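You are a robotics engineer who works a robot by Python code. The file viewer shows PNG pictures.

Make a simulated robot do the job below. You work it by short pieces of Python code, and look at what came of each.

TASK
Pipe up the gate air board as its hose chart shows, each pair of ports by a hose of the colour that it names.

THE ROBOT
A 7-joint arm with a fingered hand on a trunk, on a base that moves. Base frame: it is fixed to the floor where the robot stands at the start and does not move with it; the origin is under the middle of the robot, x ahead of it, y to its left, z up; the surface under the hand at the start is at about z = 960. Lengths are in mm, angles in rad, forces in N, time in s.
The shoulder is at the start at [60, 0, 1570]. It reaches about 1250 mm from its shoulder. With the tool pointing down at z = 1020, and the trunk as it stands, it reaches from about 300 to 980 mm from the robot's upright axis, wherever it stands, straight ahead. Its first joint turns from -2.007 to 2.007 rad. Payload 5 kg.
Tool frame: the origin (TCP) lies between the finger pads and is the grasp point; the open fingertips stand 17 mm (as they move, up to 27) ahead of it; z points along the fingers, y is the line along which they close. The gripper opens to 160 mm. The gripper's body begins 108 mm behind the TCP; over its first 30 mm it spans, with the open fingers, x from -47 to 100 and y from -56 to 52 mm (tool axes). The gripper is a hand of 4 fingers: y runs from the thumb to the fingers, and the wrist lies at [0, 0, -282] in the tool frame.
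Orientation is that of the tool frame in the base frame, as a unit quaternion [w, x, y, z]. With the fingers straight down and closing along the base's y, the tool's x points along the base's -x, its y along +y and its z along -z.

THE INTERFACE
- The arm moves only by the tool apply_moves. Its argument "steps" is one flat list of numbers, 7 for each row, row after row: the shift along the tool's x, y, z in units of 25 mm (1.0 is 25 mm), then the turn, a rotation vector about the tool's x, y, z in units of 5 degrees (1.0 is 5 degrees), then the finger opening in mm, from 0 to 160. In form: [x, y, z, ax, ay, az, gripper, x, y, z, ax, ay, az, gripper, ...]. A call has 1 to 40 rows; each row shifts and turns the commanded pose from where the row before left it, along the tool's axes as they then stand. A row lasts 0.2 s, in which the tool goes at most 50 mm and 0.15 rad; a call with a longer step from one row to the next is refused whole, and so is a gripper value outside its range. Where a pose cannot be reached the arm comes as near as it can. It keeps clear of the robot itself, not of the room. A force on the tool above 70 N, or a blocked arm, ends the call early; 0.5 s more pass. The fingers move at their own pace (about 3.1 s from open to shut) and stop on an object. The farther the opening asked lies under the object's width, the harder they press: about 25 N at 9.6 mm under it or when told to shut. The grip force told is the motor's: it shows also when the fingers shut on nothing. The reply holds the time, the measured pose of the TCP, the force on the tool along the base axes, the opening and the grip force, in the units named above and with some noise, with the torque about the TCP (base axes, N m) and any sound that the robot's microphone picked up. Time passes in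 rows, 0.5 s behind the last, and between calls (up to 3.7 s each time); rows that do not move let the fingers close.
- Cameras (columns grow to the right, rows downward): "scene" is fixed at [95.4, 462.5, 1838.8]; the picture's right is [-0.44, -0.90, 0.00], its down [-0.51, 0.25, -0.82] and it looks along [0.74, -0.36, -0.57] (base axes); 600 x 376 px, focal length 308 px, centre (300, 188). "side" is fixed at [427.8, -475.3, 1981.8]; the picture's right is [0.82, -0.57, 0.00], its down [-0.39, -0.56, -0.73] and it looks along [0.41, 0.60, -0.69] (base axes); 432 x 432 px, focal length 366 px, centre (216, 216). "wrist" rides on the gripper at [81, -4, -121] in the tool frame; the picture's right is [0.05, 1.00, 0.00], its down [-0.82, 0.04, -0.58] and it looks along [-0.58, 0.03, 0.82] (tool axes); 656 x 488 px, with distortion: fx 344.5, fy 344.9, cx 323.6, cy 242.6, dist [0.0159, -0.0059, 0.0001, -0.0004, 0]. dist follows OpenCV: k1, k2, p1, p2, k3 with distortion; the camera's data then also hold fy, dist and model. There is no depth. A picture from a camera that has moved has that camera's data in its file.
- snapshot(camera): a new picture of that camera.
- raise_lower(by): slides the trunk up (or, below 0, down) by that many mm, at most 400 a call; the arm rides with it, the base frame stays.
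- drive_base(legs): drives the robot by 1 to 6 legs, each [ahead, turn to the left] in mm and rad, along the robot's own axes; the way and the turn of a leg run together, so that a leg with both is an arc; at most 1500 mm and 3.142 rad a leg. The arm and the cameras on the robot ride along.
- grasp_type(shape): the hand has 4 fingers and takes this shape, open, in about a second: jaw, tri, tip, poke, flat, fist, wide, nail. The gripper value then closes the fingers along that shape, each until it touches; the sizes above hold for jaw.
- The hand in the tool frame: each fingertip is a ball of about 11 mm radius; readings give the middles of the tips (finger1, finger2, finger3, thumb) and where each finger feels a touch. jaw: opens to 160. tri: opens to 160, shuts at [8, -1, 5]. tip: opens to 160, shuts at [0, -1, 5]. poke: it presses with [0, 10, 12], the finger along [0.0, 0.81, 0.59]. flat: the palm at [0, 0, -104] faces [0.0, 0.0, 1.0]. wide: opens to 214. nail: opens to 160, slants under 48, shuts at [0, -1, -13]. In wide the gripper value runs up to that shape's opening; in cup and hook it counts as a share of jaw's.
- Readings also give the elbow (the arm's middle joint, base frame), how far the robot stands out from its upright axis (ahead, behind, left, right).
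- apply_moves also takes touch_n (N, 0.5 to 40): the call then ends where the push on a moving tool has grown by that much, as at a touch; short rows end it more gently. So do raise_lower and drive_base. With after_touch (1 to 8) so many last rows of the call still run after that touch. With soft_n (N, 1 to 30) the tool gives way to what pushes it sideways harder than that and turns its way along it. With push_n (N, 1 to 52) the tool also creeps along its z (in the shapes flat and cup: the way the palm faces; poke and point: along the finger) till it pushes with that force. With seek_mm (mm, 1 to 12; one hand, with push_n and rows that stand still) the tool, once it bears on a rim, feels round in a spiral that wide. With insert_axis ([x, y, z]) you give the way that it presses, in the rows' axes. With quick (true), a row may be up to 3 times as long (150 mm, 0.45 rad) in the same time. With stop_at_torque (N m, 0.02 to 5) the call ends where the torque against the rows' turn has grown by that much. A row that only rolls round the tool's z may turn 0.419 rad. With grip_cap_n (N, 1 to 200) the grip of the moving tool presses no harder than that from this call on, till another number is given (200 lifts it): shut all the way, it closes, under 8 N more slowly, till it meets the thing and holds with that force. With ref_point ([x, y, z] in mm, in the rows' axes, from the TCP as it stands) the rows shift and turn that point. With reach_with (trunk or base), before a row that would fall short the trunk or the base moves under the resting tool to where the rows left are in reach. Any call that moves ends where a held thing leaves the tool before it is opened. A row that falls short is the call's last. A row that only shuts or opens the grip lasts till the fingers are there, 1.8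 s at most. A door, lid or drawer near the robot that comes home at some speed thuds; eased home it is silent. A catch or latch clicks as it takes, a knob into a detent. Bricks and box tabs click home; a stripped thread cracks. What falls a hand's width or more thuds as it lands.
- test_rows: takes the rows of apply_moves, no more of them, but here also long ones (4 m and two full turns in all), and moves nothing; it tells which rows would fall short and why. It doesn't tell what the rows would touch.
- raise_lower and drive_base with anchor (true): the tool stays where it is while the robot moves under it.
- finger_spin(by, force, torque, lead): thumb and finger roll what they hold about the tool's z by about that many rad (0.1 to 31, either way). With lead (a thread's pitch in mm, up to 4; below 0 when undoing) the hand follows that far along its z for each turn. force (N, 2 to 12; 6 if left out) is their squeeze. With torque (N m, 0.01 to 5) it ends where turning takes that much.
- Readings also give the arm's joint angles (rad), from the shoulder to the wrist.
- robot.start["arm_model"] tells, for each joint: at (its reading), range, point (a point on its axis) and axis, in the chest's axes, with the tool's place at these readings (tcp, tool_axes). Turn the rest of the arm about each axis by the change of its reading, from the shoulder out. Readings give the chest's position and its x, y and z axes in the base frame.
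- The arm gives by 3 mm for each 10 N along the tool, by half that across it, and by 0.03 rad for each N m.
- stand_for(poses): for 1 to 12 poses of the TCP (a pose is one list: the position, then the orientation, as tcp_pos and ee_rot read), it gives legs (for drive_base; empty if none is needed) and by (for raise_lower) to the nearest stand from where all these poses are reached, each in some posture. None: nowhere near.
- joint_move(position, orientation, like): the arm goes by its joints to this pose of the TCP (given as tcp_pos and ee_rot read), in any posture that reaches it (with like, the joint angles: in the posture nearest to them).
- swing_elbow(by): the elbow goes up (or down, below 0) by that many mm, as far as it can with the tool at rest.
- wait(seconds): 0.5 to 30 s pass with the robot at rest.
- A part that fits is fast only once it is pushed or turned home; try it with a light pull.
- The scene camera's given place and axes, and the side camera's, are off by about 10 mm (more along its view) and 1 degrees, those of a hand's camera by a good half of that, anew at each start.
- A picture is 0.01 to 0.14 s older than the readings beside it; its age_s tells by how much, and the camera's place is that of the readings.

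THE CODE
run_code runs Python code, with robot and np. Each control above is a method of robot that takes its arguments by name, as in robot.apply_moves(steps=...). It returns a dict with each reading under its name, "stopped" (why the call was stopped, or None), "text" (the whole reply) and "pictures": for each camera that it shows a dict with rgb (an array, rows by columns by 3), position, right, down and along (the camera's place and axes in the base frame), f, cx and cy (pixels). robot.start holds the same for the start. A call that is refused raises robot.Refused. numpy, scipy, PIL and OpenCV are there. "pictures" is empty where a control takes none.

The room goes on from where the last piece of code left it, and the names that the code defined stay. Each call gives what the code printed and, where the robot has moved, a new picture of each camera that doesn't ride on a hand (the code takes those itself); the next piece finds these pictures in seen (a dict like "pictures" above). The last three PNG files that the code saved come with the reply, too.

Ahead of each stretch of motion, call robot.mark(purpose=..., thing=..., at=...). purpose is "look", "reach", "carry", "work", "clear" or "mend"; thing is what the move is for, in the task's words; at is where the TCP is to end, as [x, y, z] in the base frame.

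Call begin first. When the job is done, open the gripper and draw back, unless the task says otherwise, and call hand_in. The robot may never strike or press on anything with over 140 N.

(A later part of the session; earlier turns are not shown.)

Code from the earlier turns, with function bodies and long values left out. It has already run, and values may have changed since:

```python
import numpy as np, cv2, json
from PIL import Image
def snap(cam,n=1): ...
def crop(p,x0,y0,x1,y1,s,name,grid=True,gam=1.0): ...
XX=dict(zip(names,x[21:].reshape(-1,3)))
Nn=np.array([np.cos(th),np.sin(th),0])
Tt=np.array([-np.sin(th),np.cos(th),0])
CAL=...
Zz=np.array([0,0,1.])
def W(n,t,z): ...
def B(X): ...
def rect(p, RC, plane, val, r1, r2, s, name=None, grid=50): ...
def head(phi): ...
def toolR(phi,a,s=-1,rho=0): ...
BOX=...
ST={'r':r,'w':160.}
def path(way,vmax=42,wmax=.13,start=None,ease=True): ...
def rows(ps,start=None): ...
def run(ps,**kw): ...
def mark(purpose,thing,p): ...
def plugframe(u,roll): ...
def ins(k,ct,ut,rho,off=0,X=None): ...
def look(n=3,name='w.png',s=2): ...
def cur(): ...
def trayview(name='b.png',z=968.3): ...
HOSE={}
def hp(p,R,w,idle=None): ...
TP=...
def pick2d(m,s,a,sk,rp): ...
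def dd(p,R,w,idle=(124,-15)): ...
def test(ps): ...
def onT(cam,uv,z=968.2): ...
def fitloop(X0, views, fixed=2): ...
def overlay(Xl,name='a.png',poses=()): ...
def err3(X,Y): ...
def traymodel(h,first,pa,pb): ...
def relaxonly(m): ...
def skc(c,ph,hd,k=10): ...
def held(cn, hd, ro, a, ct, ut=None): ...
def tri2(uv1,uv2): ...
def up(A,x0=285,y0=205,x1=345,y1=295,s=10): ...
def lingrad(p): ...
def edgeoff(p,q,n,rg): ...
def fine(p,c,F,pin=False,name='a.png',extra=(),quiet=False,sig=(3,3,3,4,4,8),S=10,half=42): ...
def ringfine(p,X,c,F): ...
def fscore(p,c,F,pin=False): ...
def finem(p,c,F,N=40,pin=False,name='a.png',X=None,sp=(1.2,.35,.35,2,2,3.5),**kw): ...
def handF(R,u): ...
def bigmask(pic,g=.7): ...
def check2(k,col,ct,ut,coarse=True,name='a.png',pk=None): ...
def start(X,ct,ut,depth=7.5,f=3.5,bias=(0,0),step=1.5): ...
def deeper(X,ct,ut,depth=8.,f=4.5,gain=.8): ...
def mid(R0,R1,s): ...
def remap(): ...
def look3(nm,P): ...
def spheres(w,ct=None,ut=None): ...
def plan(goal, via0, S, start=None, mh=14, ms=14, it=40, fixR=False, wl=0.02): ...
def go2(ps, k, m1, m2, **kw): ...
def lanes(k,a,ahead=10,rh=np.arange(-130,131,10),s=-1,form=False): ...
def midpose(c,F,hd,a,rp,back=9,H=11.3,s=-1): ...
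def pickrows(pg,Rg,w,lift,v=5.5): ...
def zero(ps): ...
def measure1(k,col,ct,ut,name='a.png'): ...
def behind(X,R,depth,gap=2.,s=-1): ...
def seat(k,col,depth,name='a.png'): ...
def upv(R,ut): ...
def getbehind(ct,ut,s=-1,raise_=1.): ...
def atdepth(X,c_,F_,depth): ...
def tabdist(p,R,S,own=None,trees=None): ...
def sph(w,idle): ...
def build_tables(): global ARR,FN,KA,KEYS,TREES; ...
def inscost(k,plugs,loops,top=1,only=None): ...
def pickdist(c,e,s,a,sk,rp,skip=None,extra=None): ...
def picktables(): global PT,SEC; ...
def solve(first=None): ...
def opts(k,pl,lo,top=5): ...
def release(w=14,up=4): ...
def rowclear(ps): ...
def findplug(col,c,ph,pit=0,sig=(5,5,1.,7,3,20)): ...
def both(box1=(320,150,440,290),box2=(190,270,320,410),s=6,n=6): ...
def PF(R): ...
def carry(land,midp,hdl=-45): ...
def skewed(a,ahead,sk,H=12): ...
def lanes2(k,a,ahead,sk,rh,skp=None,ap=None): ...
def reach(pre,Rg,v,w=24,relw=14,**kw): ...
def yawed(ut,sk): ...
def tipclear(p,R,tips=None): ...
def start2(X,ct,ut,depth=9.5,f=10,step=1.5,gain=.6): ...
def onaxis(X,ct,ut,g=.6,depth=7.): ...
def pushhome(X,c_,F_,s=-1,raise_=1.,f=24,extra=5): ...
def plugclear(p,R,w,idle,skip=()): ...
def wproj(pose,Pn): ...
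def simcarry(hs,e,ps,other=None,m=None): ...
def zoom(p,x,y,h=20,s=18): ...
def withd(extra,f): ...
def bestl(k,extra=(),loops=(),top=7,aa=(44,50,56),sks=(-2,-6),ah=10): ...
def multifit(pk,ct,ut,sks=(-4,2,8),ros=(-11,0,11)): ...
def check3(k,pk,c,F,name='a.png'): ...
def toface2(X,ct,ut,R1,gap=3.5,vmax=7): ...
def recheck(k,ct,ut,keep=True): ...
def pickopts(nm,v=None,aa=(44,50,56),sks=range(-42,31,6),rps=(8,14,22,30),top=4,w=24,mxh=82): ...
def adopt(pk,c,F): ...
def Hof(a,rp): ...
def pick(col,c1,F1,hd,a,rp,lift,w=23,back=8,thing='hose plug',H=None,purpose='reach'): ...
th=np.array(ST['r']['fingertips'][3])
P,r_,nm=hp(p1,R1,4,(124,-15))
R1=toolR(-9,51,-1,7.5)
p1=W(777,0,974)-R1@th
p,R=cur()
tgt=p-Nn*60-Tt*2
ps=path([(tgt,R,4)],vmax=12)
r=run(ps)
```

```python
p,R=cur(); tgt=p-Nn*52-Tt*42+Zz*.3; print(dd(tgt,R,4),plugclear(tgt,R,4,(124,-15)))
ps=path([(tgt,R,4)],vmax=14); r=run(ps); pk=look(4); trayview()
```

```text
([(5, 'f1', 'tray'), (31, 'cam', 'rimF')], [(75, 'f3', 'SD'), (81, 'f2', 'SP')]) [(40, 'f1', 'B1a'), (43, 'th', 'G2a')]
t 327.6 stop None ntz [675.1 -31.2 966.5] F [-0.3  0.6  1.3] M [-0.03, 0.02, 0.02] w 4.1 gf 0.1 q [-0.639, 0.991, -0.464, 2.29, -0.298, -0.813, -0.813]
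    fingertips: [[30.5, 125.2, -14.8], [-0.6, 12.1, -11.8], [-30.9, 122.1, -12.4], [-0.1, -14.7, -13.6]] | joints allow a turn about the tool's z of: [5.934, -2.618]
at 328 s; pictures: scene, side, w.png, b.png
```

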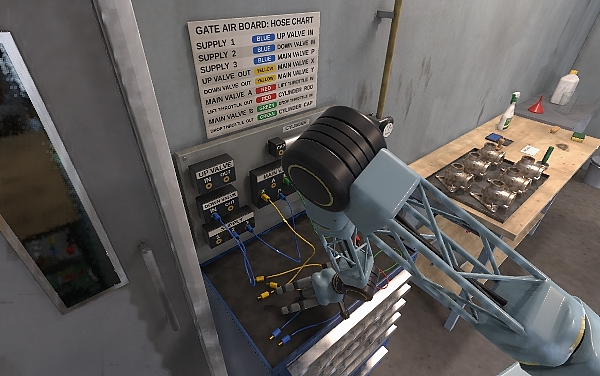

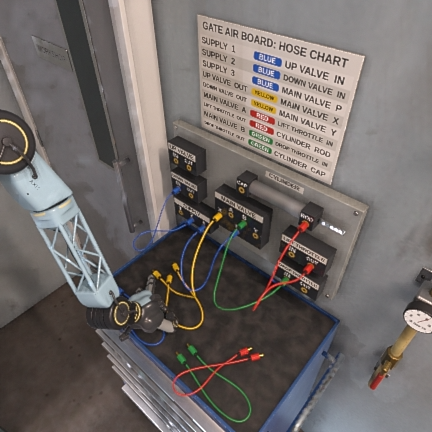

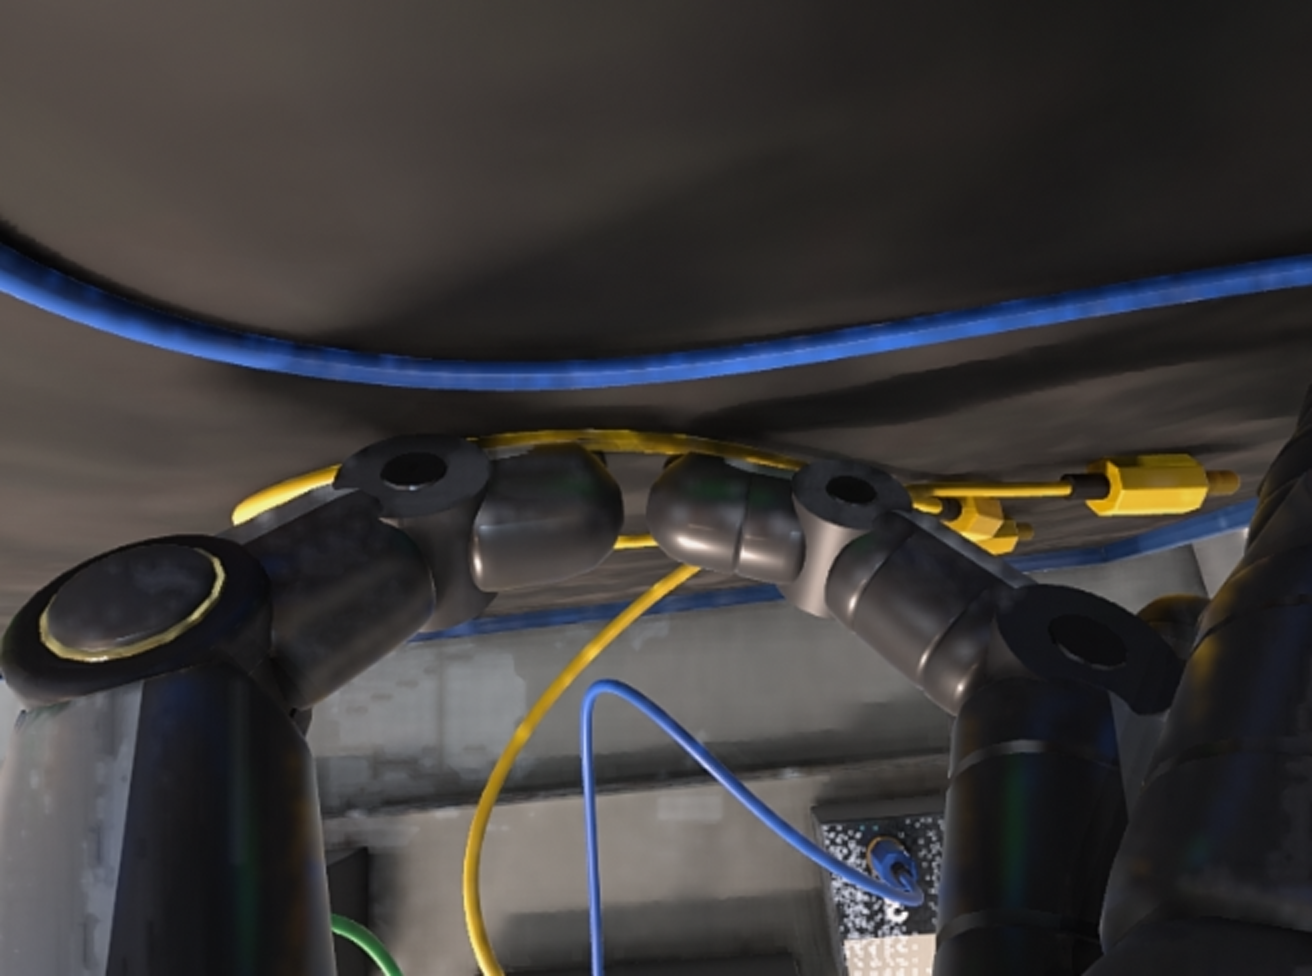

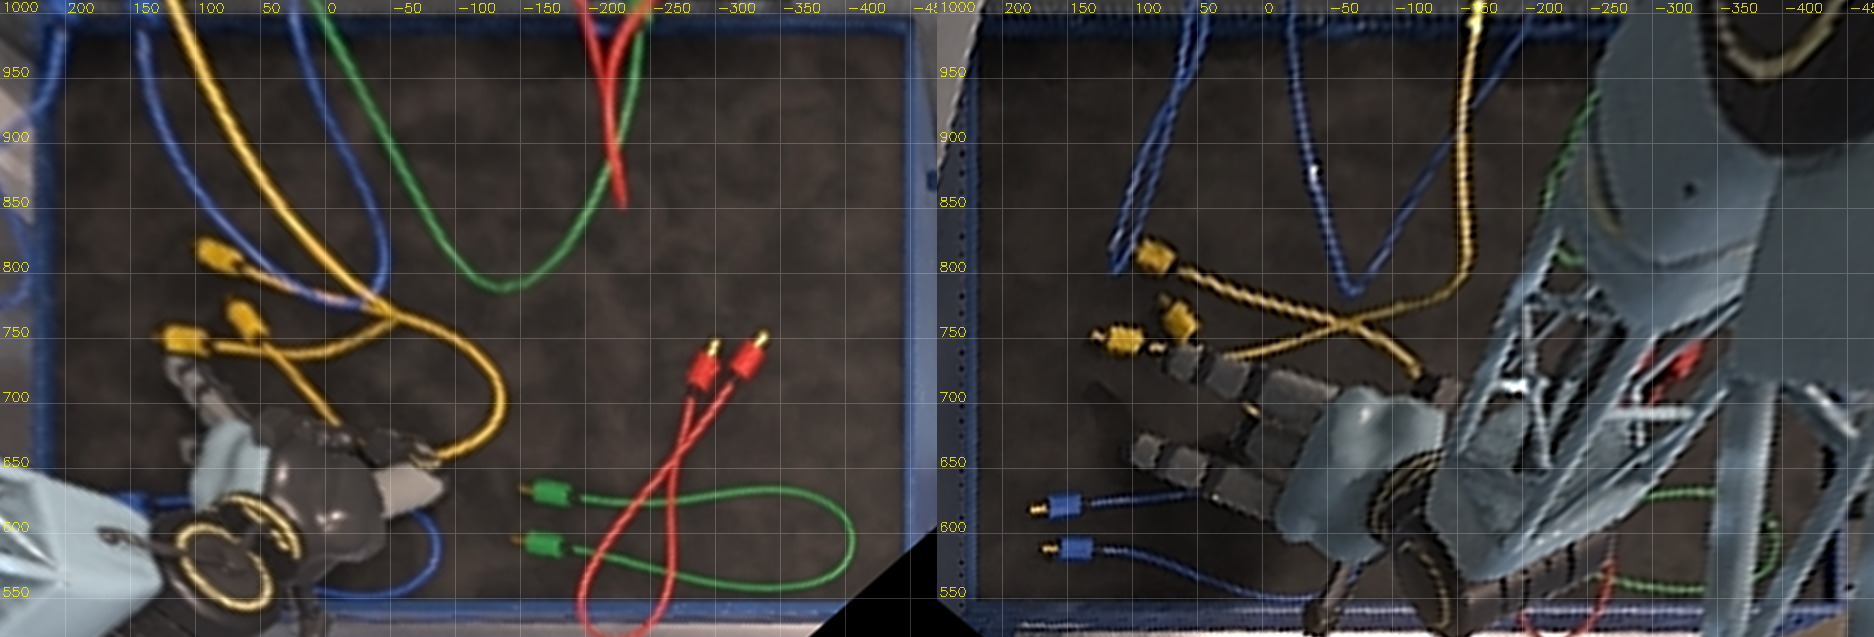

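```python
pc=snap('scene',8); pd_=snap('side',8)
Image.fromarray(crop(pc,240,185,340,305,8,None,gam=.8)).save('a.png'); Image.fromarray(crop(pd_,140,205,240,335,8,None,gam=.8)).save('c.png')
im=[rect(snap(cm,8),CAL[cm],'z',968,(-60,160),(690,850),4) for cm in ('side','scene')]; Image.fromarray(np.hstack(im)).save('b.png')
```

```text
at 328 s; pictures: a.png, c.png, b.png
```

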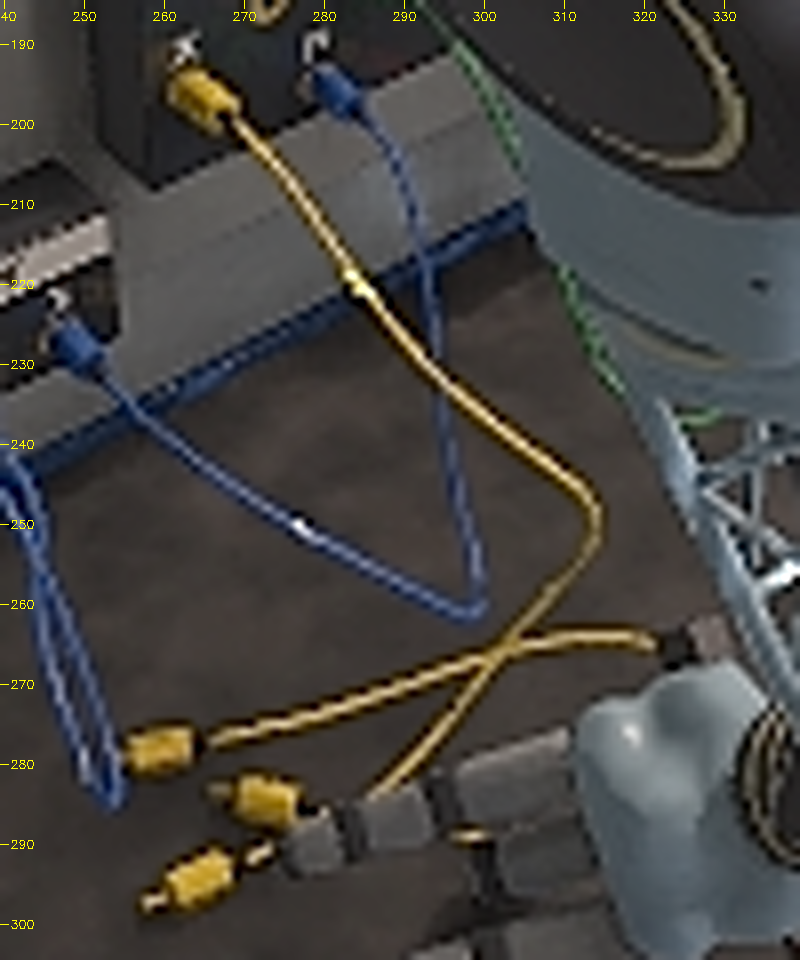

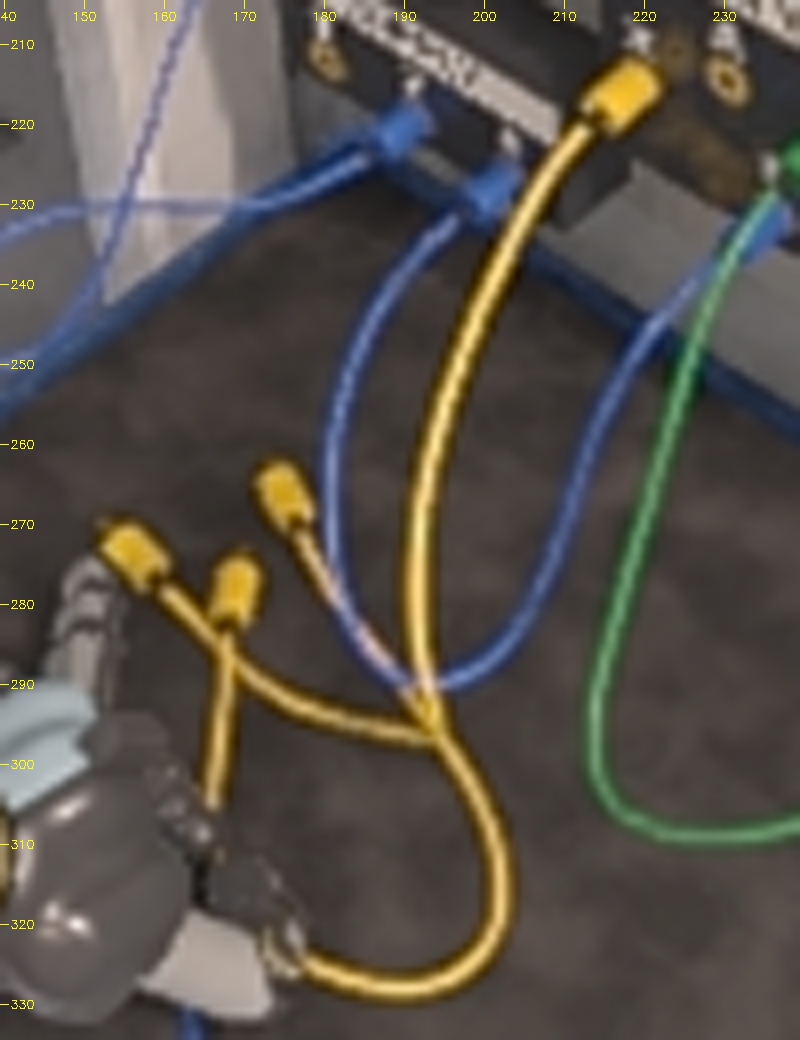

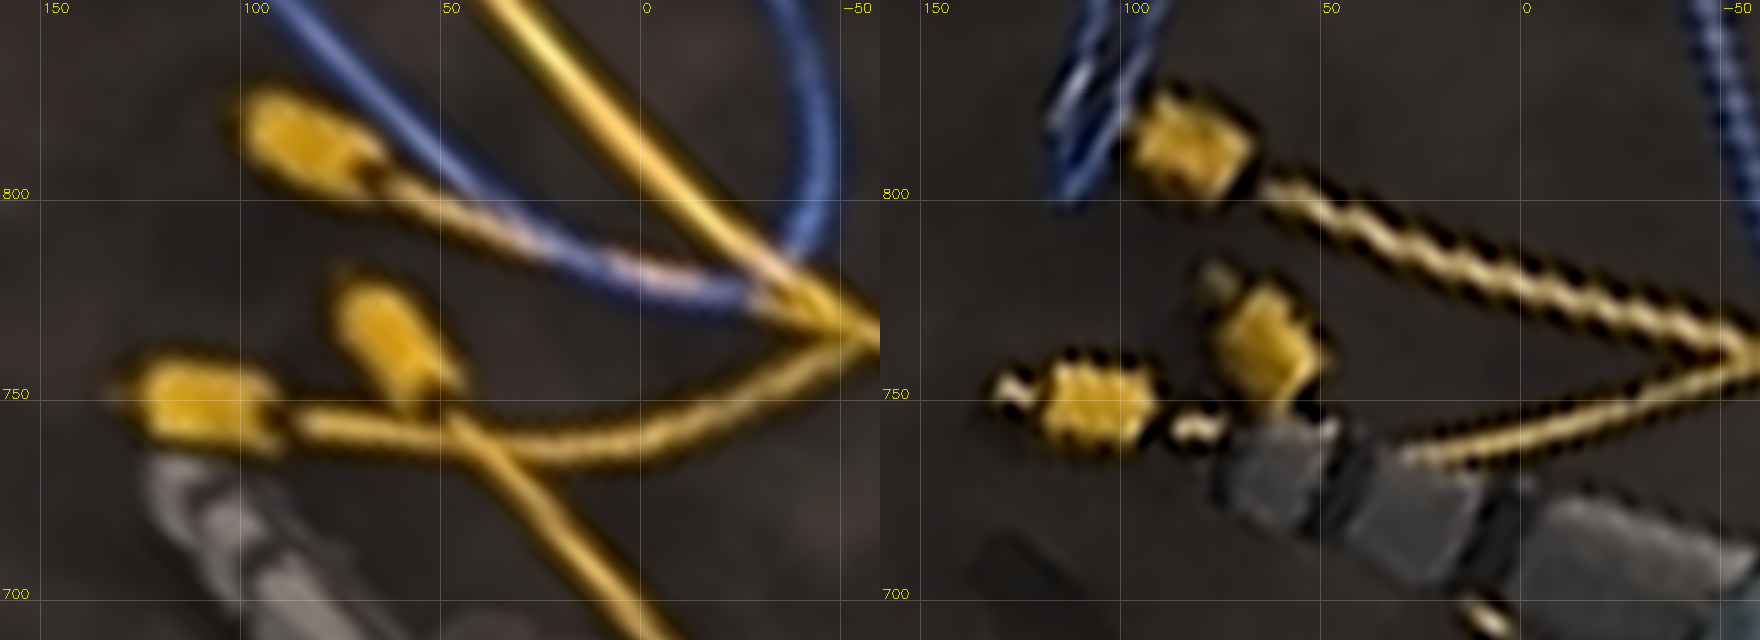

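```python
scY=np.array([(271,202),(277,209),(284,220),(291,229),(299,236),(307,242),(312.5,246),(314,250),(312,255),(307,261),(301,268),(294,277),(287,283),(272,291)],float)
svY=np.array([(212,221),(205,232),(199,245),(194.5,258),(192,272),(192,284),(193.5,294),(192,296.7),(186,296),(179,294),(172,289.5),(166,284),(160.5,278.5)],float)
X0=np.array([(915,-25.5,1204),(865,-28,1192),(820,-38,1155),(785,-58,1105),(758,-85,1050),(755,-85,1000),(750,-45,972),(738,5,963),(740,50,964),(746,82,968),(749,106,968)],float)
XL=fitloop(X0,[(pc,CAL['scene'],scY),(pd_,CAL['side'],svY)]); XL[:,2]=np.maximum(XL[:,2],962.5); print(XL[::6].round()); HOSE['XL']=XL[:54]; remap()
TP['Y2a']=(749,106,85); TP['Y1b']=(763,63,36); TP['Y1a']=(812,82,66)
cY=W(812,82,968.2)
for a in (46,52):
  for hd in (40,48,56,64):
    for rp in (7,10):
      pg,Rg=midpose(cY,plugframe(head(66),0),hd,a,rp,back=8,H=Hof(a,rp)); print(a,hd,rp,dd(pg,Rg,23),plugclear(pg,Rg,23,(124,-15),['Y1a']))
for a in (46,52):
  for sk in (2,-2,-6): lanes2('DO',a,10,sk,[32,36,40,44,48,100,105,110,115,120])
```

```text
rms px 0.18 length 503.0
[[ 915.  -26. 1204.]
 [ 874.  -28. 1197.]
 [ 836.  -32. 1172.]
 [ 800.  -40. 1141.]
 [ 766.  -56. 1112.]
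 [ 738.  -81. 1082.]
 [ 733.  -91. 1047.]
 [ 741.  -76. 1015.]
 [ 743.  -45.  990.]
 [ 738.   -9.  975.]
 [ 738.   27.  969.]
 [ 742.   58.  967.]
 [ 745.   82.  968.]
 [ 748.  101.  968.]]
46 40 7 ([(3, 'f1', 'tray'), (43, 'f1', 'rimL')], [(-20, 'body', 'SP'), (21, 'wrist', 'XL')]) [(7, 'f2', 'Y1b'), (9, 'f2', 'Y2a')]
46 40 10 ([(9, 'f1', 'tray'), (46, 'f1', 'rimL')], [(-20, 'body', 'SP'), (13, 'wrist', 'XL')]) [(7, 'f2', 'Y1b'), (11, 'f2', 'Y2a')]
46 48 7 ([(3, 'f1', 'tray'), (53, 'f3', 'rimL')], [(-21, 'body', 'SP'), (3, 'wrist', 'XL')]) [(4, 'f2', 'Y1b'), (8, 'f2', 'Y2a')]
46 48 10 ([(9, 'f1', 'tray'), (59, 'f3', 'rimL')], [(-18, 'body', 'SP'), (-4, 'wrist', 'XL')]) [(4, 'f2', 'Y1b'), (10, 'f2', 'Y2a')]
46 56 7 ([(3, 'f1', 'tray'), (62, 'f3', 'rimL')], [(-16, 'wrist', 'XL'), (-15, 'body', 'SP')]) [(2, 'f2', 'Y1b'), (8, 'f2', 'Y2a')]
46 56 10 ([(9, 'f1', 'tray'), (67, 'f3', 'rimL')], [(-23, 'wrist', 'XL'), (-16, 'body', 'SP')]) [(2, 'f2', 'Y1b'), (10, 'f2', 'Y2a')]
46 64 7 ([(3, 'f1', 'tray'), (62, 'body', 'plugS3')], [(-33, 'wrist', 'XL'), (-20, 'body', 'SP')]) [(0, 'f2', 'Y1b'), (10, 'f2', 'Y2a')]
46 64 10 ([(9, 'f1', 'tray'), (60, 'body', 'plugS3')], [(-33, 'wrist', 'XL'), (-22, 'body', 'SP')]) [(0, 'f2', 'Y1b'), (12, 'f2', 'Y2a')]
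52 40 7 ([(6, 'f1', 'tray'), (45, 'f3', 'rimL')], [(-18, 'body', 'SP'), (22, 'wrist', 'XL')]) [(7, 'f2', 'Y1b'), (11, 'f2', 'Y2a')]
52 40 10 ([(13, 'f1', 'tray'), (48, 'f1', 'rimL')], [(-20, 'body', 'SP'), (14, 'wrist', 'XL')]) [(7, 'f2', 'Y1b'), (13, 'f2', 'Y2a')]
52 48 7 ([(6, 'f1', 'tray'), (51, 'f3', 'rimL')], [(-21, 'body', 'SP'), (6, 'wrist', 'XL')]) [(4, 'f2', 'Y1b'), (10, 'f2', 'Y2a')]
52 48 10 ([(13, 'f1', 'tray'), (56, 'f3', 'rimL')], [(-20, 'body', 'SP'), (-2, 'wrist', 'XL')]) [(5, 'f2', 'Y1b'), (12, 'f2', 'Y2a')]
52 56 7 ([(6, 'f1', 'tray'), (60, 'f3', 'rimL')], [(-19, 'body', 'SP'), (-10, 'wrist', 'XL')]) [(2, 'f2', 'Y1b'), (9, 'f2', 'Y2a')]
52 56 10 ([(13, 'f1', 'tray'), (60, 'body', 'plugS3')], [(-18, 'wrist', 'XL'), (-17, 'body', 'SP')]) [(2, 'f2', 'Y1b'), (12, 'f2', 'Y2a')]
52 64 7 ([(6, 'f1', 'tray'), (52, 'body', 'plugS3')], [(-25, 'wrist', 'XL'), (-21, 'body', 'SP')]) [(0, 'f2', 'Y1b'), (11, 'f2', 'Y2a')]
52 64 10 ([(13, 'f1', 'tray'), (50, 'body', 'plugS3')], [(-33, 'wrist', 'XL'), (-21, 'body', 'SP')]) [(1, 'f2', 'Y1b'), (13, 'f2', 'Y2a')]
DO a 46 ah 10 sk 2 None 32:2/-6/3(f3-UP) 36:-1/-6/3(f3-UP) 40:-4/-6/3(f3-UP) 44:-6/-6/3(f3-UP) 48:-8/-6/3(f3-UP) 100:-2/19/15(f3-UP)[-8 body-XL] 105:7/20/23[-9 body-XL] 110:16/14/26[-8 body-XL] 115:14/7/20[-12 wrist-XL] 120:10/0/12(f3-MAIN)[-22 wrist-XL]
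DO a 46 ah 10 sk -2 None 32:-1/3/14(f3-DOWN) 36:4/2/12(f3-UP) 40:3/2/12(f3-UP) 44:-1/2/12(f3-UP) 48:-4/2/12(f3-UP) 100:-7/14/15(f3-UP)[-10 body-XL] 105:1/23/22(f3-UP)[-9 body-XL] 110:10/21/27[-6 body-XL] 115:18/18/26[-12 wrist-XL] 120:17/12/24[-22 wrist-XL]
DO a 46 ah 10 sk -6 None 32:-3/14/22(f3-DOWN) 36:1/11/22(f3-DOWN) 40:6/11/20 44:6/11/20 48:3/11/20(f3-UP) 100:-5/15/21(f3-UP)[-13 body-XL] 105:-2/19/24(f3-UP)[-11 body-XL] 110:5/20/23[-8 body-XL] 115:13/15/22[-13 wrist-XL] 120:13/13/21[-23 wrist-XL]
DO a 52 ah 10 sk 2 None 32:-1/-9/1(f3-UP) 36:-2/-9/0(f3-UP) 40:-4/-9/0(f3-UP) 44:-6/-9/0(f3-UP) 48:-8/-9/0(f3-UP) 100:-6/16/12(f3-UP)[-19 body-XL] 105:3/18/21(f3-UP)[-16 body-XL] 110:11/13/23[-19 body-XL] 115:10/7/17[-23 wrist-XL] 120:7/0/11(f3-MAIN)[-37 wrist-XL]
DO a 52 ah 10 sk -2 None 32:-4/1/12(f3-DOWN) 36:1/0/9(f3-UP) 40:2/0/9(f3-UP) 44:0/0/9(f3-UP) 48:-3/0/9(f3-UP) 100:-10/12/13(f3-UP)[-18 body-XL] 105:-2/21/20(f3-UP)[-17 body-XL] 110:7/18/24[-17 body-XL] 115:15/15/23[-23 wrist-XL] 120:12/10/21[-37 wrist-XL]
DO a 52 ah 10 sk -6 None 32:-5/12/23(f3-DOWN) 36:0/9/19(f3-DOWN) 40:4/9/17(f3-DOWN) 44:6/9/17 48:3/9/17(f3-UP) 100:-7/13/18(f3-UP)[-17 body-XL] 105:-4/16/22(f3-UP)[-19 body-XL] 110:3/18/21(f3-UP)[-17 wrist-XL] 115:11/13/18[-24 wrist-XL] 120:10/10/17[-37 wrist-XL]
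at 328 s; pictures: none, as the robot has not moved
```

```python
import inspect
pc=snap('scene',4); pd_=snap('side',4)
Image.fromarray(np.hstack([crop(pc,150,90,440,360,3.2,None),crop(pd_,70,110,360,380,3.2,None)])).save('a.png')
trayview('b.png')
pk=look(3,'w.png')
print(B(cur()[0]).round(1), {k:B(v).round(1) for k,v in XX.items()}); print(BOX)
```

```text
[674.9 -30.9 966.8] {'UI': array([ 927.1,  153.9, 1324. ]), 'UO': array([ 927.1,   98. , 1324. ]), 'DI': array([ 927.1,  154.3, 1214.3]), 'DO': array([ 927.1,   98.4, 1214.1]), 'S1': array([ 927.1,  156.5, 1104.3]), 'S2': array([ 927.1,  101.6, 1104.2]), 'S3': array([ 927.1,   46.8, 1104.2]), 'X': array([ 926.9,  -25.5, 1204.1]), 'A': array([ 927. ,  -68.2, 1229.7]), 'B': array([ 927.1, -118.2, 1229.3]), 'Y': array([ 927.1, -161.2, 1203.6]), 'P': array([ 927. ,  -93.1, 1175.7]), 'CAP': array([ 927. , -103.3, 1344.8]), 'ROD': array([ 927.1, -303.4, 1344.2]), 'LI': array([ 927.1, -283.3, 1213.3]), 'LO': array([ 927.1, -343. , 1213.2]), 'TI': array([ 927.1, -283.6, 1102.9]), 'TO': array([ 927.1, -343.2, 1102.6]), 'R1a': array([952.4, 149.4, 968. ]), 'R1b': array([913.6, 158.4, 968.1]), 'Y1a': array([854.3, 142.7, 968.2]), 'Y1b': array([815.8, 142.8, 968.4]), 'Y2a': array([780.8, 145.5, 968.2]), 'Y2b': array([741.5, 138.1, 968.2]), 'G1a': array([705.6, 109.6, 968.3]), 'G1b': array([666.5, 114. , 968.4]), 'B1a': array([617.2, 143.7, 968.2]), 'B1b': array([577.5, 143.3, 968.4]), 'B2a': array([ 952.6, -127.6,  968.5]), 'B2b': array([ 913.2, -129.4,  968.4]), 'R2a': array([ 847.1, -330.8,  968.5]), 'R2b': array([ 811.2, -347. ,  968.4]), 'B3a': array([ 764.2, -308.2,  968.1]), 'B3b': array([ 731.1, -286.2,  968.1]), 'G2a': array([ 631.1, -173.7,  968.5]), 'G2b': array([ 591.7, -168.8,  968.4])}
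{'UP': (np.float64(927.0628840250915), 975, 68, 185, 1308, 1382), 'DOWN': (np.float64(927.0628840250915), 975, 68, 185, 1197, 1271), 'SUP': (np.float64(927.0628840250915), 975, 18, 186, 1088, 1161), 'MAIN': (np.float64(927.0628840250915), 975, -182, -4, 1159, 1291), 'CAPb': (np.float64(927.0628840250915), 975, -123, -86, 1332, 1378), 'RODb': (np.float64(927.0628840250915), 975, -324, -287, 1332, 1378), 'CYL': (932, 968, -285, -121, 1340, 1375), 'rod': (943, 957, -390, -322, 1350, 1364), 'LIFT': (np.float64(927.0628840250915), 975, -384, -246, 1197, 1271), 'DROP': (np.float64(927.0628840250915), 975, -384, -246, 1087, 1160), 'board': (972, 1000, -415, 208, 1065, 1424), 'wall': (998, 1100, -1500, 1500, 0, 2500), 'frame': (879, 901, 243, 303, 0, 2200), 'door': (895, 1000, 303, 1200, 0, 2200), 'rimB': (988, 998, -450, 228, 900, 969.0), 'rimF': (541, 550, -450, 228, 900, 969.0), 'rimL': (541, 998, 216, 228, 900, 969.0), 'rimR': (541, 998, -450, -438, 900, 969.0), 'tray': (541, 998, -450, 228, 100, 960.0), 'jamb': (900, 1000, 274, 330, 0, 2200), 'gauge': (875, 998, -665, -570, 1245, 1345), 'pipe': (915, 998, -640, -595, 850, 2200), 'cock': (870, 998, -645, -585, 930, 1090), 'handle': (826, 900, 352, 395, 920, 1290)}
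at 328 s; pictures: a.png, b.png, w.png
```

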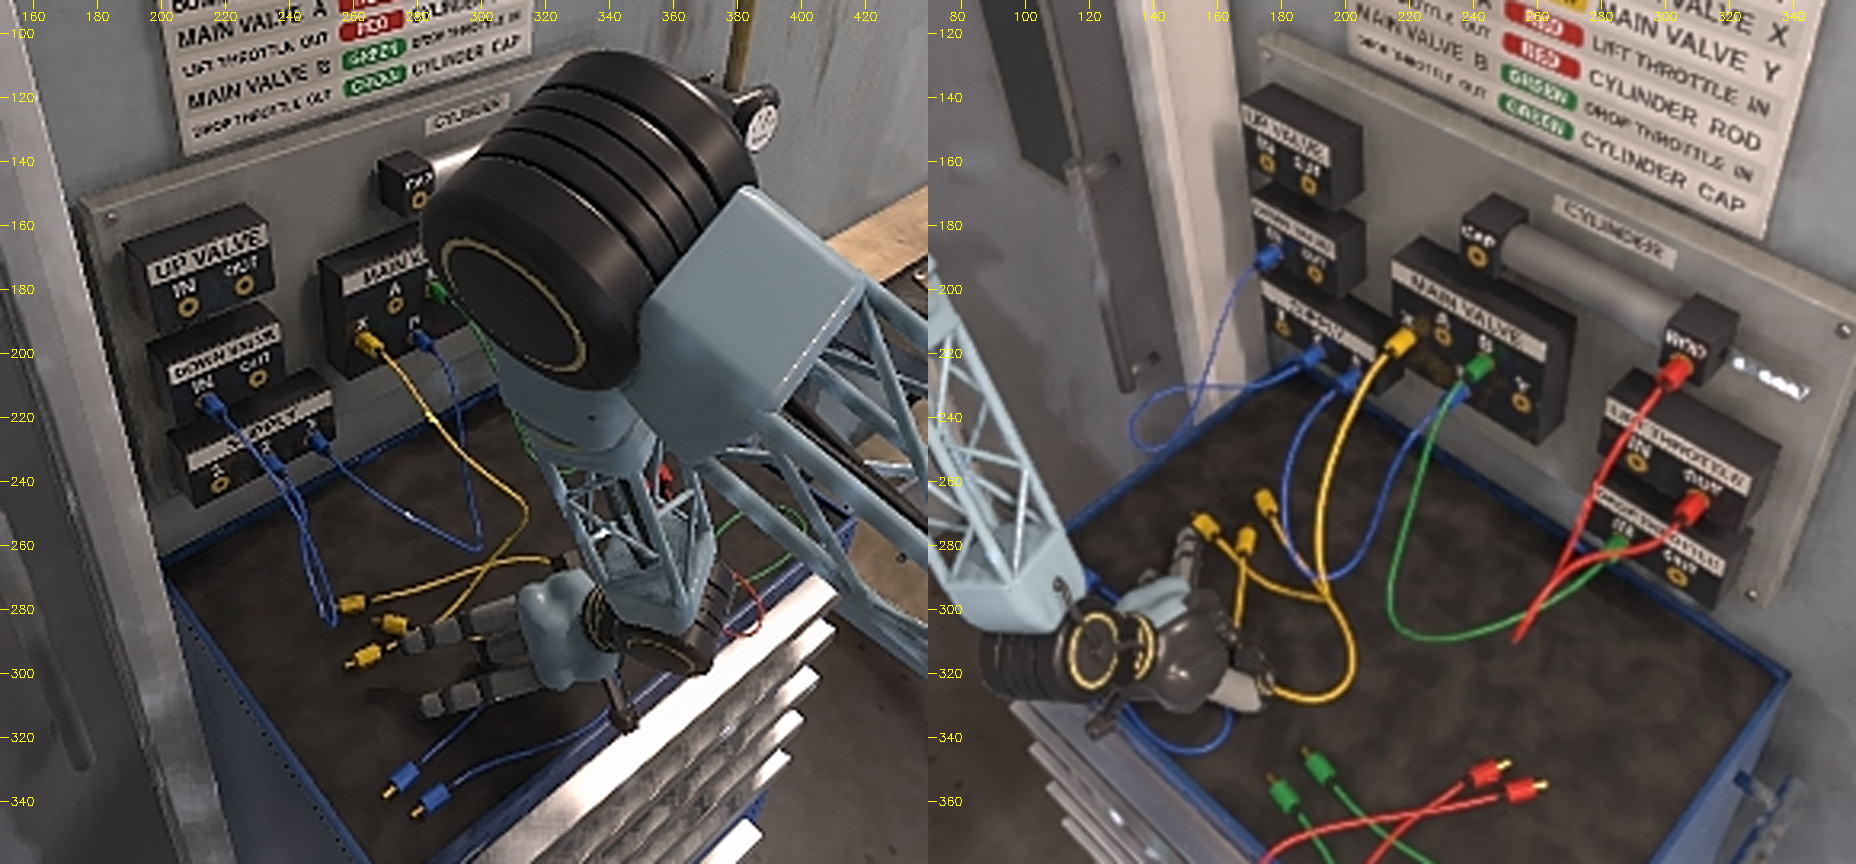

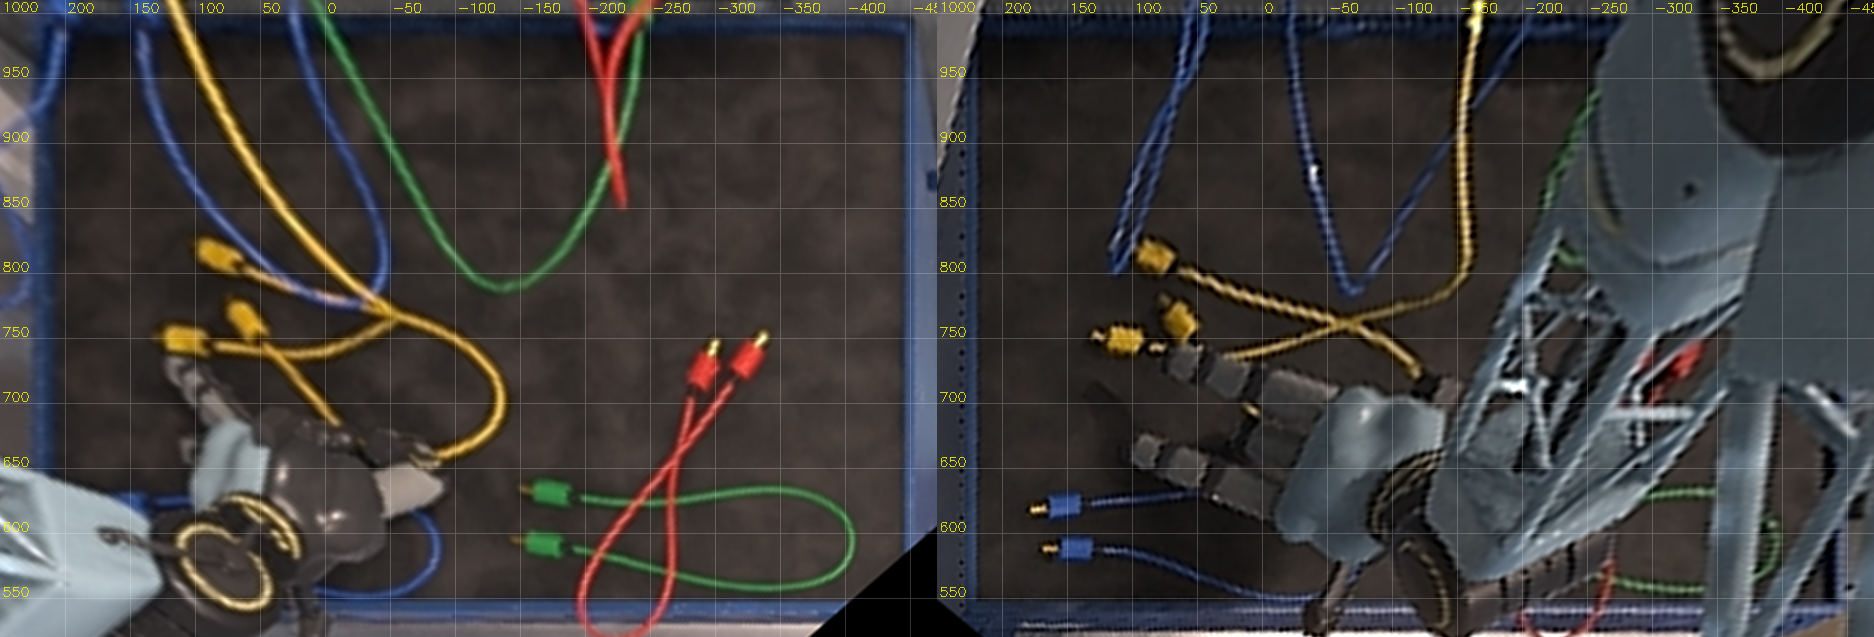

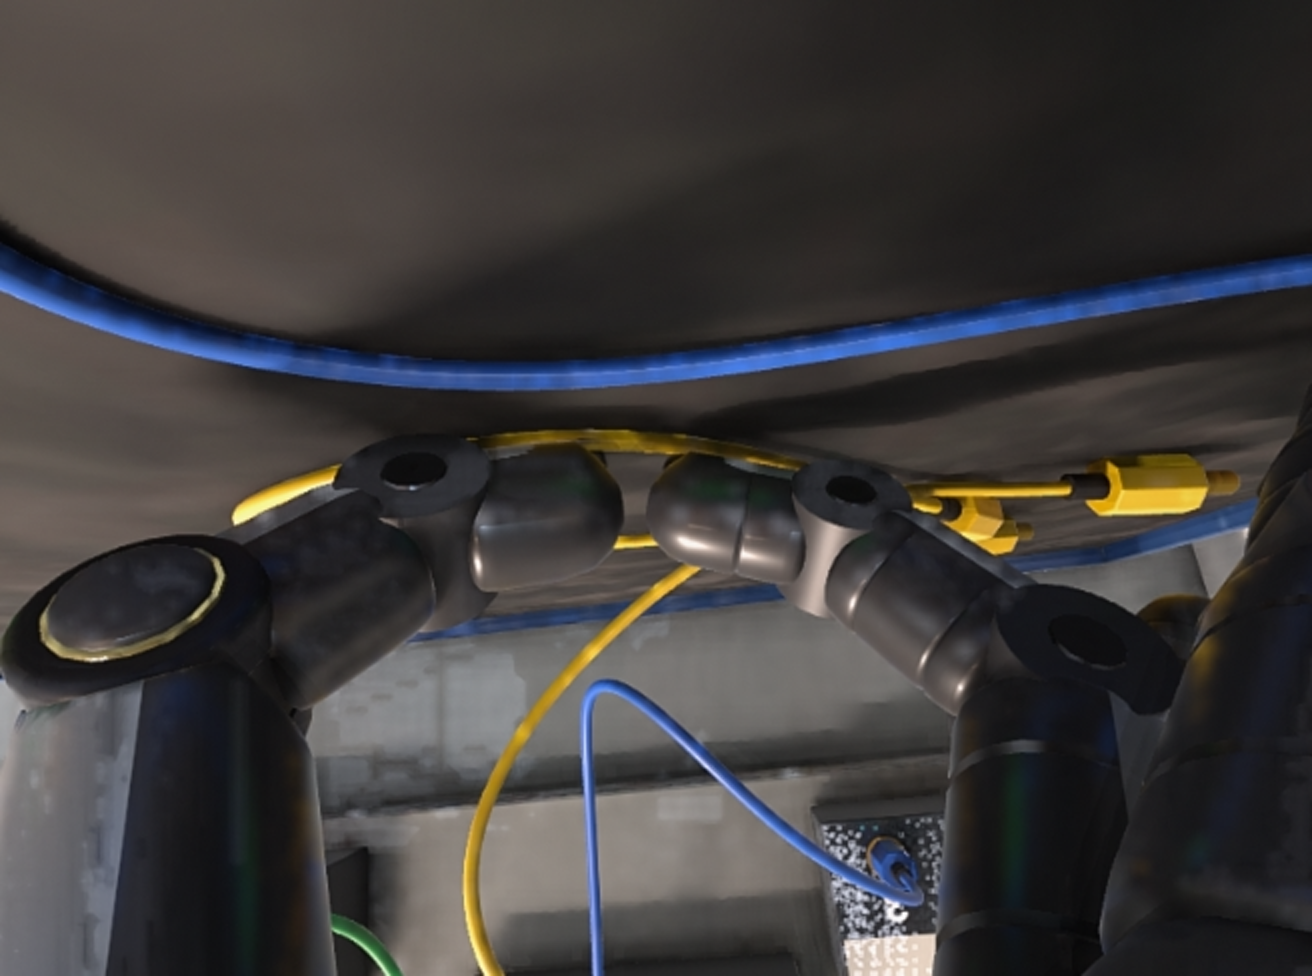

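```python
n,t,ph=TP['Y1a']; c=W(n,t,968.2)
for a in (46,50,56):
  for hd in (46,50,54,58,62,66):
    pg,Rg=midpose(c,plugframe(head(ph),0),hd,a,8,back=8,H=Hof(a,8)); h,s=dd(pg,Rg,24)
    P,r,nm=hp(pg,Rg,24,(124,-15)); o={k:round(float(((np.linalg.norm(P[:,None]-L[None],axis=2)-r[:,None]).min(1)-2).min())) for k,L in HOSE.items() if k in('SP','XL','SD')}
    print(a,hd,h,s,o,plugclear(pg,Rg,24,(124,-15),['Y1a']))
print(HOSE['SP'][::6].round())
print(HOSE['XL'][::max(1,len(HOSE['XL'])//14)].round())
```

```text
46 46 [(5, 'f1', 'tray'), (53, 'f3', 'rimL')] [(-22, 'body', 'SP'), (5, 'wrist', 'XL')] {'SP': -22, 'SD': 28, 'XL': 5} [(5, 'f2', 'Y1b'), (9, 'f2', 'Y2a')]
46 50 [(5, 'f1', 'tray'), (57, 'f3', 'rimL')] [(-20, 'body', 'SP'), (-4, 'wrist', 'XL')] {'SP': -20, 'SD': 30, 'XL': -4} [(4, 'f2', 'Y1b'), (8, 'f2', 'Y2a')]
46 54 [(5, 'f1', 'tray'), (62, 'f3', 'rimL')] [(-16, 'body', 'SP'), (-13, 'wrist', 'XL')] {'SP': -16, 'SD': 32, 'XL': -13} [(2, 'f2', 'Y1b'), (8, 'f2', 'Y2a')]
46 58 [(5, 'f1', 'tray'), (66, 'f3', 'rimL')] [(-22, 'wrist', 'XL'), (-16, 'body', 'SP')] {'SP': -16, 'SD': 35, 'XL': -22} [(1, 'f2', 'Y1b'), (9, 'f2', 'Y2a')]
46 62 [(5, 'f1', 'tray'), (64, 'body', 'plugS3')] [(-32, 'wrist', 'XL'), (-20, 'body', 'SP')] {'SP': -20, 'SD': 38, 'XL': -32} [(0, 'f2', 'Y1b'), (10, 'f2', 'Y2a')]
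46 66 [(5, 'f1', 'tray'), (59, 'body', 'plugS3')] [(-35, 'wrist', 'XL'), (-21, 'body', 'SP')] {'SP': -21, 'SD': 41, 'XL': -35} [(-1, 'f2', 'Y1b'), (11, 'f2', 'Y2a')]
50 46 [(7, 'f1', 'tray'), (52, 'f3', 'rimL')] [(-21, 'body', 'SP'), (6, 'wrist', 'XL')] {'SP': -21, 'SD': 26, 'XL': 6} [(5, 'f2', 'Y1b'), (10, 'f2', 'Y2a')]
50 50 [(7, 'f1', 'tray'), (56, 'f3', 'rimL')] [(-21, 'body', 'SP'), (-2, 'wrist', 'XL')] {'SP': -21, 'SD': 28, 'XL': -2} [(4, 'f2', 'Y1b'), (10, 'f2', 'Y2a')]
50 54 [(7, 'f1', 'tray'), (60, 'f3', 'rimL')] [(-17, 'body', 'SP'), (-11, 'wrist', 'XL')] {'SP': -17, 'SD': 30, 'XL': -11} [(3, 'f2', 'Y1b'), (9, 'f2', 'Y2a')]
50 58 [(7, 'f1', 'tray'), (62, 'body', 'plugS3')] [(-19, 'wrist', 'XL'), (-17, 'body', 'SP')] {'SP': -17, 'SD': 33, 'XL': -19} [(2, 'f2', 'Y1b'), (10, 'f2', 'Y2a')]
50 62 [(7, 'f1', 'tray'), (57, 'body', 'plugS3')] [(-27, 'wrist', 'XL'), (-21, 'body', 'SP')] {'SP': -21, 'SD': 36, 'XL': -27} [(1, 'f2', 'Y1b'), (11, 'f2', 'Y2a')]
50 66 [(7, 'f1', 'tray'), (52, 'body', 'plugS3')] [(-34, 'wrist', 'XL'), (-19, 'body', 'SP')] {'SP': -19, 'SD': 39, 'XL': -34} [(0, 'f2', 'Y1b'), (12, 'f2', 'Y2a')]
56 46 [(11, 'f1', 'tray'), (50, 'f3', 'rimL')] [(-22, 'body', 'SP'), (9, 'wrist', 'XL')] {'SP': -22, 'SD': 23, 'XL': 9} [(6, 'f2', 'Y1b'), (12, 'f2', 'Y2a')]
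56 50 [(11, 'f1', 'tray'), (53, 'f3', 'rimL')] [(-22, 'body', 'SP'), (2, 'wrist', 'XL')] {'SP': -22, 'SD': 25, 'XL': 2} [(4, 'f2', 'Y1b'), (11, 'f2', 'Y2a')]
56 54 [(11, 'f1', 'tray'), (56, 'body', 'plugS3')] [(-20, 'body', 'SP'), (-5, 'wrist', 'XL')] {'SP': -20, 'SD': 27, 'XL': -5} [(3, 'f2', 'Y1b'), (11, 'f2', 'Y2a')]
56 58 [(11, 'f1', 'tray'), (52, 'body', 'plugS3')] [(-20, 'body', 'SP'), (-12, 'wrist', 'XL')] {'SP': -20, 'SD': 29, 'XL': -12} [(2, 'f2', 'Y1b'), (12, 'f2', 'Y2a')]
56 62 [(11, 'f1', 'tray'), (47, 'body', 'plugS3')] [(-22, 'body', 'SP'), (-19, 'wrist', 'XL')] {'SP': -22, 'SD': 32, 'XL': -19} [(1, 'f2', 'Y1b'), (12, 'f2', 'Y2a')]
56 66 [(11, 'f1', 'tray'), (42, 'body', 'plugS3')] [(-25, 'wrist', 'XL'), (-22, 'body', 'SP')] {'SP': -22, 'SD': 35, 'XL': -25} [(0, 'f2', 'Y1b'), (13, 'f2', 'Y2a')]
[[ 915.   47. 1104.]
 [ 873.   47. 1104.]
 [ 834.   41. 1096.]
 [ 801.   27. 1084.]
 [ 775.    8. 1068.]
 [ 757.  -13. 1044.]
 [ 754.  -38. 1017.]
 [ 771.  -61. 1008.]
 [ 800.  -73. 1029.]
 [ 818.  -76. 1065.]
 [ 829.  -79. 1106.]
 [ 841.  -85. 1144.]
 [ 865.  -91. 1169.]
 [ 902.  -93. 1177.]]
[[ 915.  -26. 1204.]
 [ 894.  -27. 1204.]
 [ 874.  -28. 1197.]
 [ 854.  -30. 1186.]
 [ 836.  -32. 1172.]
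 [ 818.  -36. 1156.]
 [ 800.  -40. 1141.]
 [ 783.  -47. 1127.]
 [ 766.  -56. 1112.]
 [ 750.  -69. 1098.]
 [ 738.  -81. 1082.]
 [ 732.  -89. 1065.]
 [ 733.  -91. 1047.]
 [ 737.  -86. 1030.]
 [ 741.  -76. 1015.]
 [ 743.  -62. 1001.]
 [ 743.  -45.  990.]
 [ 740.  -27.  982.]]
at 328 s; pictures: none, as the robot has not moved
```

```python
print(ST['r']['text'])
pg,Rg=midpose(c,plugframe(head(ph),0),54,46,8,back=8,H=Hof(46,8)); pre=pg+Zz*20-head(54)*6
p0,R0=cur()
for rho in (40,100,105,110,115):
  for sk in (-4,4):
    c_t,u_t=skewed(46,10,sk)
    q,Rq=ins('DO',c_t,u_t,rho,0)
    mid=held((760,70,1100),30,rho*.4,46,c_t)
    t=robot.test_rows(steps=rows([(pre,Rg,24),(pg,Rg,24),(*mid,0),(q-Nn*40,Rq,0),(q,Rq,0)]))['text']; print(rho,sk,t[:200])
lanes2('DO',46,10,-4,range(30,126,5)); lanes2('DO',46,10,2,range(30,126,5)); lanes2('DO',46,10,7,range(30,126,5),skp=0)
```

```text
time: 327.6
tcp_pos: [663.2, 130.2, 966.5]
ee_rot: [0.33, -0.019, 0.941, 0.076]
ft_force: [-0.4, 0.5, 1.3]
wrist_torque: [-0.03, 0.02, 0.02]
width: 4.1
grasp_force: 0.1
shape: nail
fingertips: [[30.5, 125.2, -14.8], [-0.6, 12.1, -11.8], [-30.9, 122.1, -12.4], [-0.1, -14.7, -13.6]]
joint angles: [-0.639, 0.991, -0.464, 2.29, -0.298, -0.813, -0.813]
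elbow: [423.2, 247.6, 1612.2]
joints allow a turn about the tool's z of: [5.934, -2.618]
trunk travel left (down, up): [-727.0, 263.0]
robot x, y, heading: [-3.7, -0.8, 0.003]
stands out: [686.0, 310.0, 350.0, 350.0]
chest position: [1.1, -0.4, 1372.0]
chest axes: [[1.0, 0.0, -0.0001], [0.0, 1.0, -0.0002], [0.0001, 0.0002, 1.0]]
40 -4 every row is in reach
fingertips at the last pose, as now bent (base frame): [[800.0, 404.0, 1282.0], [855.0, 313.0, 1231.0], [849.0, 391.0, 1314.0], [861.0, 291.0, 1216.0]]
40 4 every row is in reach
fingertips at the last pose, as now bent (base frame): [[819.0, 401.0, 1298.0], [857.0, 312.0, 1232.0], [870.0, 380.0, 1323.0], [859.0, 292.0, 1215.0]]
100 -4 every row is in reach
fingertips at the last pose, as now bent (base frame): [[826.0, 297.0, 1338.0], [859.0, 298.0, 1226.0], [879.0, 268.0, 1334.0], [859.0, 299.0, 1199.0]]
100 4 every row is in reach
fingertips at the last pose, as now bent (base frame): [[848.0, 284.0, 1341.0], [861.0, 296.0, 1225.0], [899.0, 257.0, 1325.0], [857.0, 300.0, 1199.0]]
105 -4 every row is in reach
fingertips at the last pose, as now bent (base frame): [[829.0, 286.0, 1337.0], [859.0, 297.0, 1224.0], [881.0, 258.0, 1329.0], [859.0, 300.0, 1198.0]]
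105 4 every row is in reach
fingertips at the last pose, as now bent (base frame): [[850.0, 273.0, 1338.0], [861.0, 295.0, 1224.0], [902.0, 248.0, 1319.0], [856.0, 302.0, 1198.0]]
110 -4 every row is in reach
fingertips at the last pose, as now bent (base frame): [[831.0, 276.0, 1335.0], [859.0, 296.0, 1223.0], [884.0, 249.0, 1324.0], [858.0, 302.0, 1197.0]]
110 4 every row is in reach
fingertips at the last pose, as now bent (base frame): [[853.0, 263.0, 1335.0], [861.0, 295.0, 1222.0], [904.0, 240.0, 1313.0], [856.0, 303.0, 1197.0]]
115 -4 every row is in reach
fingertips at the last pose, as now bent (base frame): [[834.0, 266.0, 1332.0], [859.0, 295.0, 1222.0], [886.0, 240.0, 1318.0], [858.0, 303.0, 1196.0]]
115 4 every row is in reach
fingertips at the last pose, as now bent (base frame): [[855.0, 253.0, 1330.0], [861.0, 294.0, 1221.0], [906.0, 232.0, 1306.0], [856.0, 305.0, 1197.0]]
DO a 46 ah 10 sk -4 None 30:-5/11/21(f3-DOWN) 35:1/7/17(f3-DOWN) 40:6/7/16 45:2/7/16(f3-UP) 50:-2/7/16(f3-UP) 55:-6/7/16(f3-UP) 60:-8/7/16(f3-UP) 65:-11/7/16(f3-UP) 70:-11/7/16(f3-UP) 75:-11/7/16(f3-UP) 80:-11/7/16(f3-UP)[2 body-XL] 85:-11/7/16(f3-UP)[-4 body-XL] 90:-11/7/16(f3-UP)[-9 body-XL] 95:-11/8/16(f3-UP)[-14 body-XL] 100:-8/14/18(f3-UP)[-12 body-XL] 105:-1/21/22(f3-UP)[-10 body-XL] 110:6/20/25[-7 body-XL] 115:15/16/24[-13 wrist-XL] 120:15/15/24[-22 wrist-XL] 125:14/12/24[-27 wrist-XL]
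DO a 46 ah 10 sk 2 None 30:0/-6/5(f3-UP) 35:-1/-6/3(f3-UP) 40:-4/-6/3(f3-UP) 45:-6/-6/3(f3-UP) 50:-9/-6/3(f3-UP) 55:-12/-6/3(f3-UP) 60:-13/-6/3(f3-UP) 65:-13/-6/3(f3-UP) 70:-14/-6/3(f3-UP) 75:-15/-6/3(f3-UP)[8 body-XL] 80:-14/-6/3(f3-UP)[2 body-XL] 85:-13/-6/3(f3-UP)[-3 body-XL] 90:-12/-1/3(f3-UP)[-9 body-XL] 95:-11/9/7(f3-UP)[-11 body-XL] 100:-2/19/15(f3-UP)[-8 body-XL] 105:7/20/23[-9 body-XL] 110:16/14/26[-8 body-XL] 115:14/7/20[-12 wrist-XL] 120:10/0/12(f3-MAIN)[-22 wrist-XL] 125:6/-6/5(f3-MAIN)[-27 wrist-XL]
DO a 46 ah 10 sk 7 0 30:-5/-17/10(f3-UP) 35:-8/-17/7(f3-UP) 40:-9/-17/7(f3-UP) 45:-12/-17/7(f3-UP) 50:-14/-17/7(f3-UP) 55:-15/-17/7(f3-UP) 60:-15/-17/7(f3-UP) 65:-15/-17/7(f3-UP) 70:-15/-17/7(f3-UP) 75:-14/-17/7(f3-UP)[8 body-XL] 80:-12/-14/7(f3-UP)[2 body-XL] 85:-10/-3/7(f3-UP)[-2 body-XL] 90:-8/8/7(f3-UP)[-7 body-XL] 95:-3/18/9(f3-UP)[-9 body-XL] 100:6/15/14[-8 body-XL] 105:12/9/22[-7 body-XL] 110:10/3/30(f3-MAIN)[-11 body-XL] 115:6/-4/25(f3-MAIN)[-14 wrist-XL] 120:3/-10/18(f3-MAIN)[-23 wrist-XL] 125:-1/-16/11(f3-MAIN)[-29 wrist-XL]
at 328 s; pictures: scene, side
```

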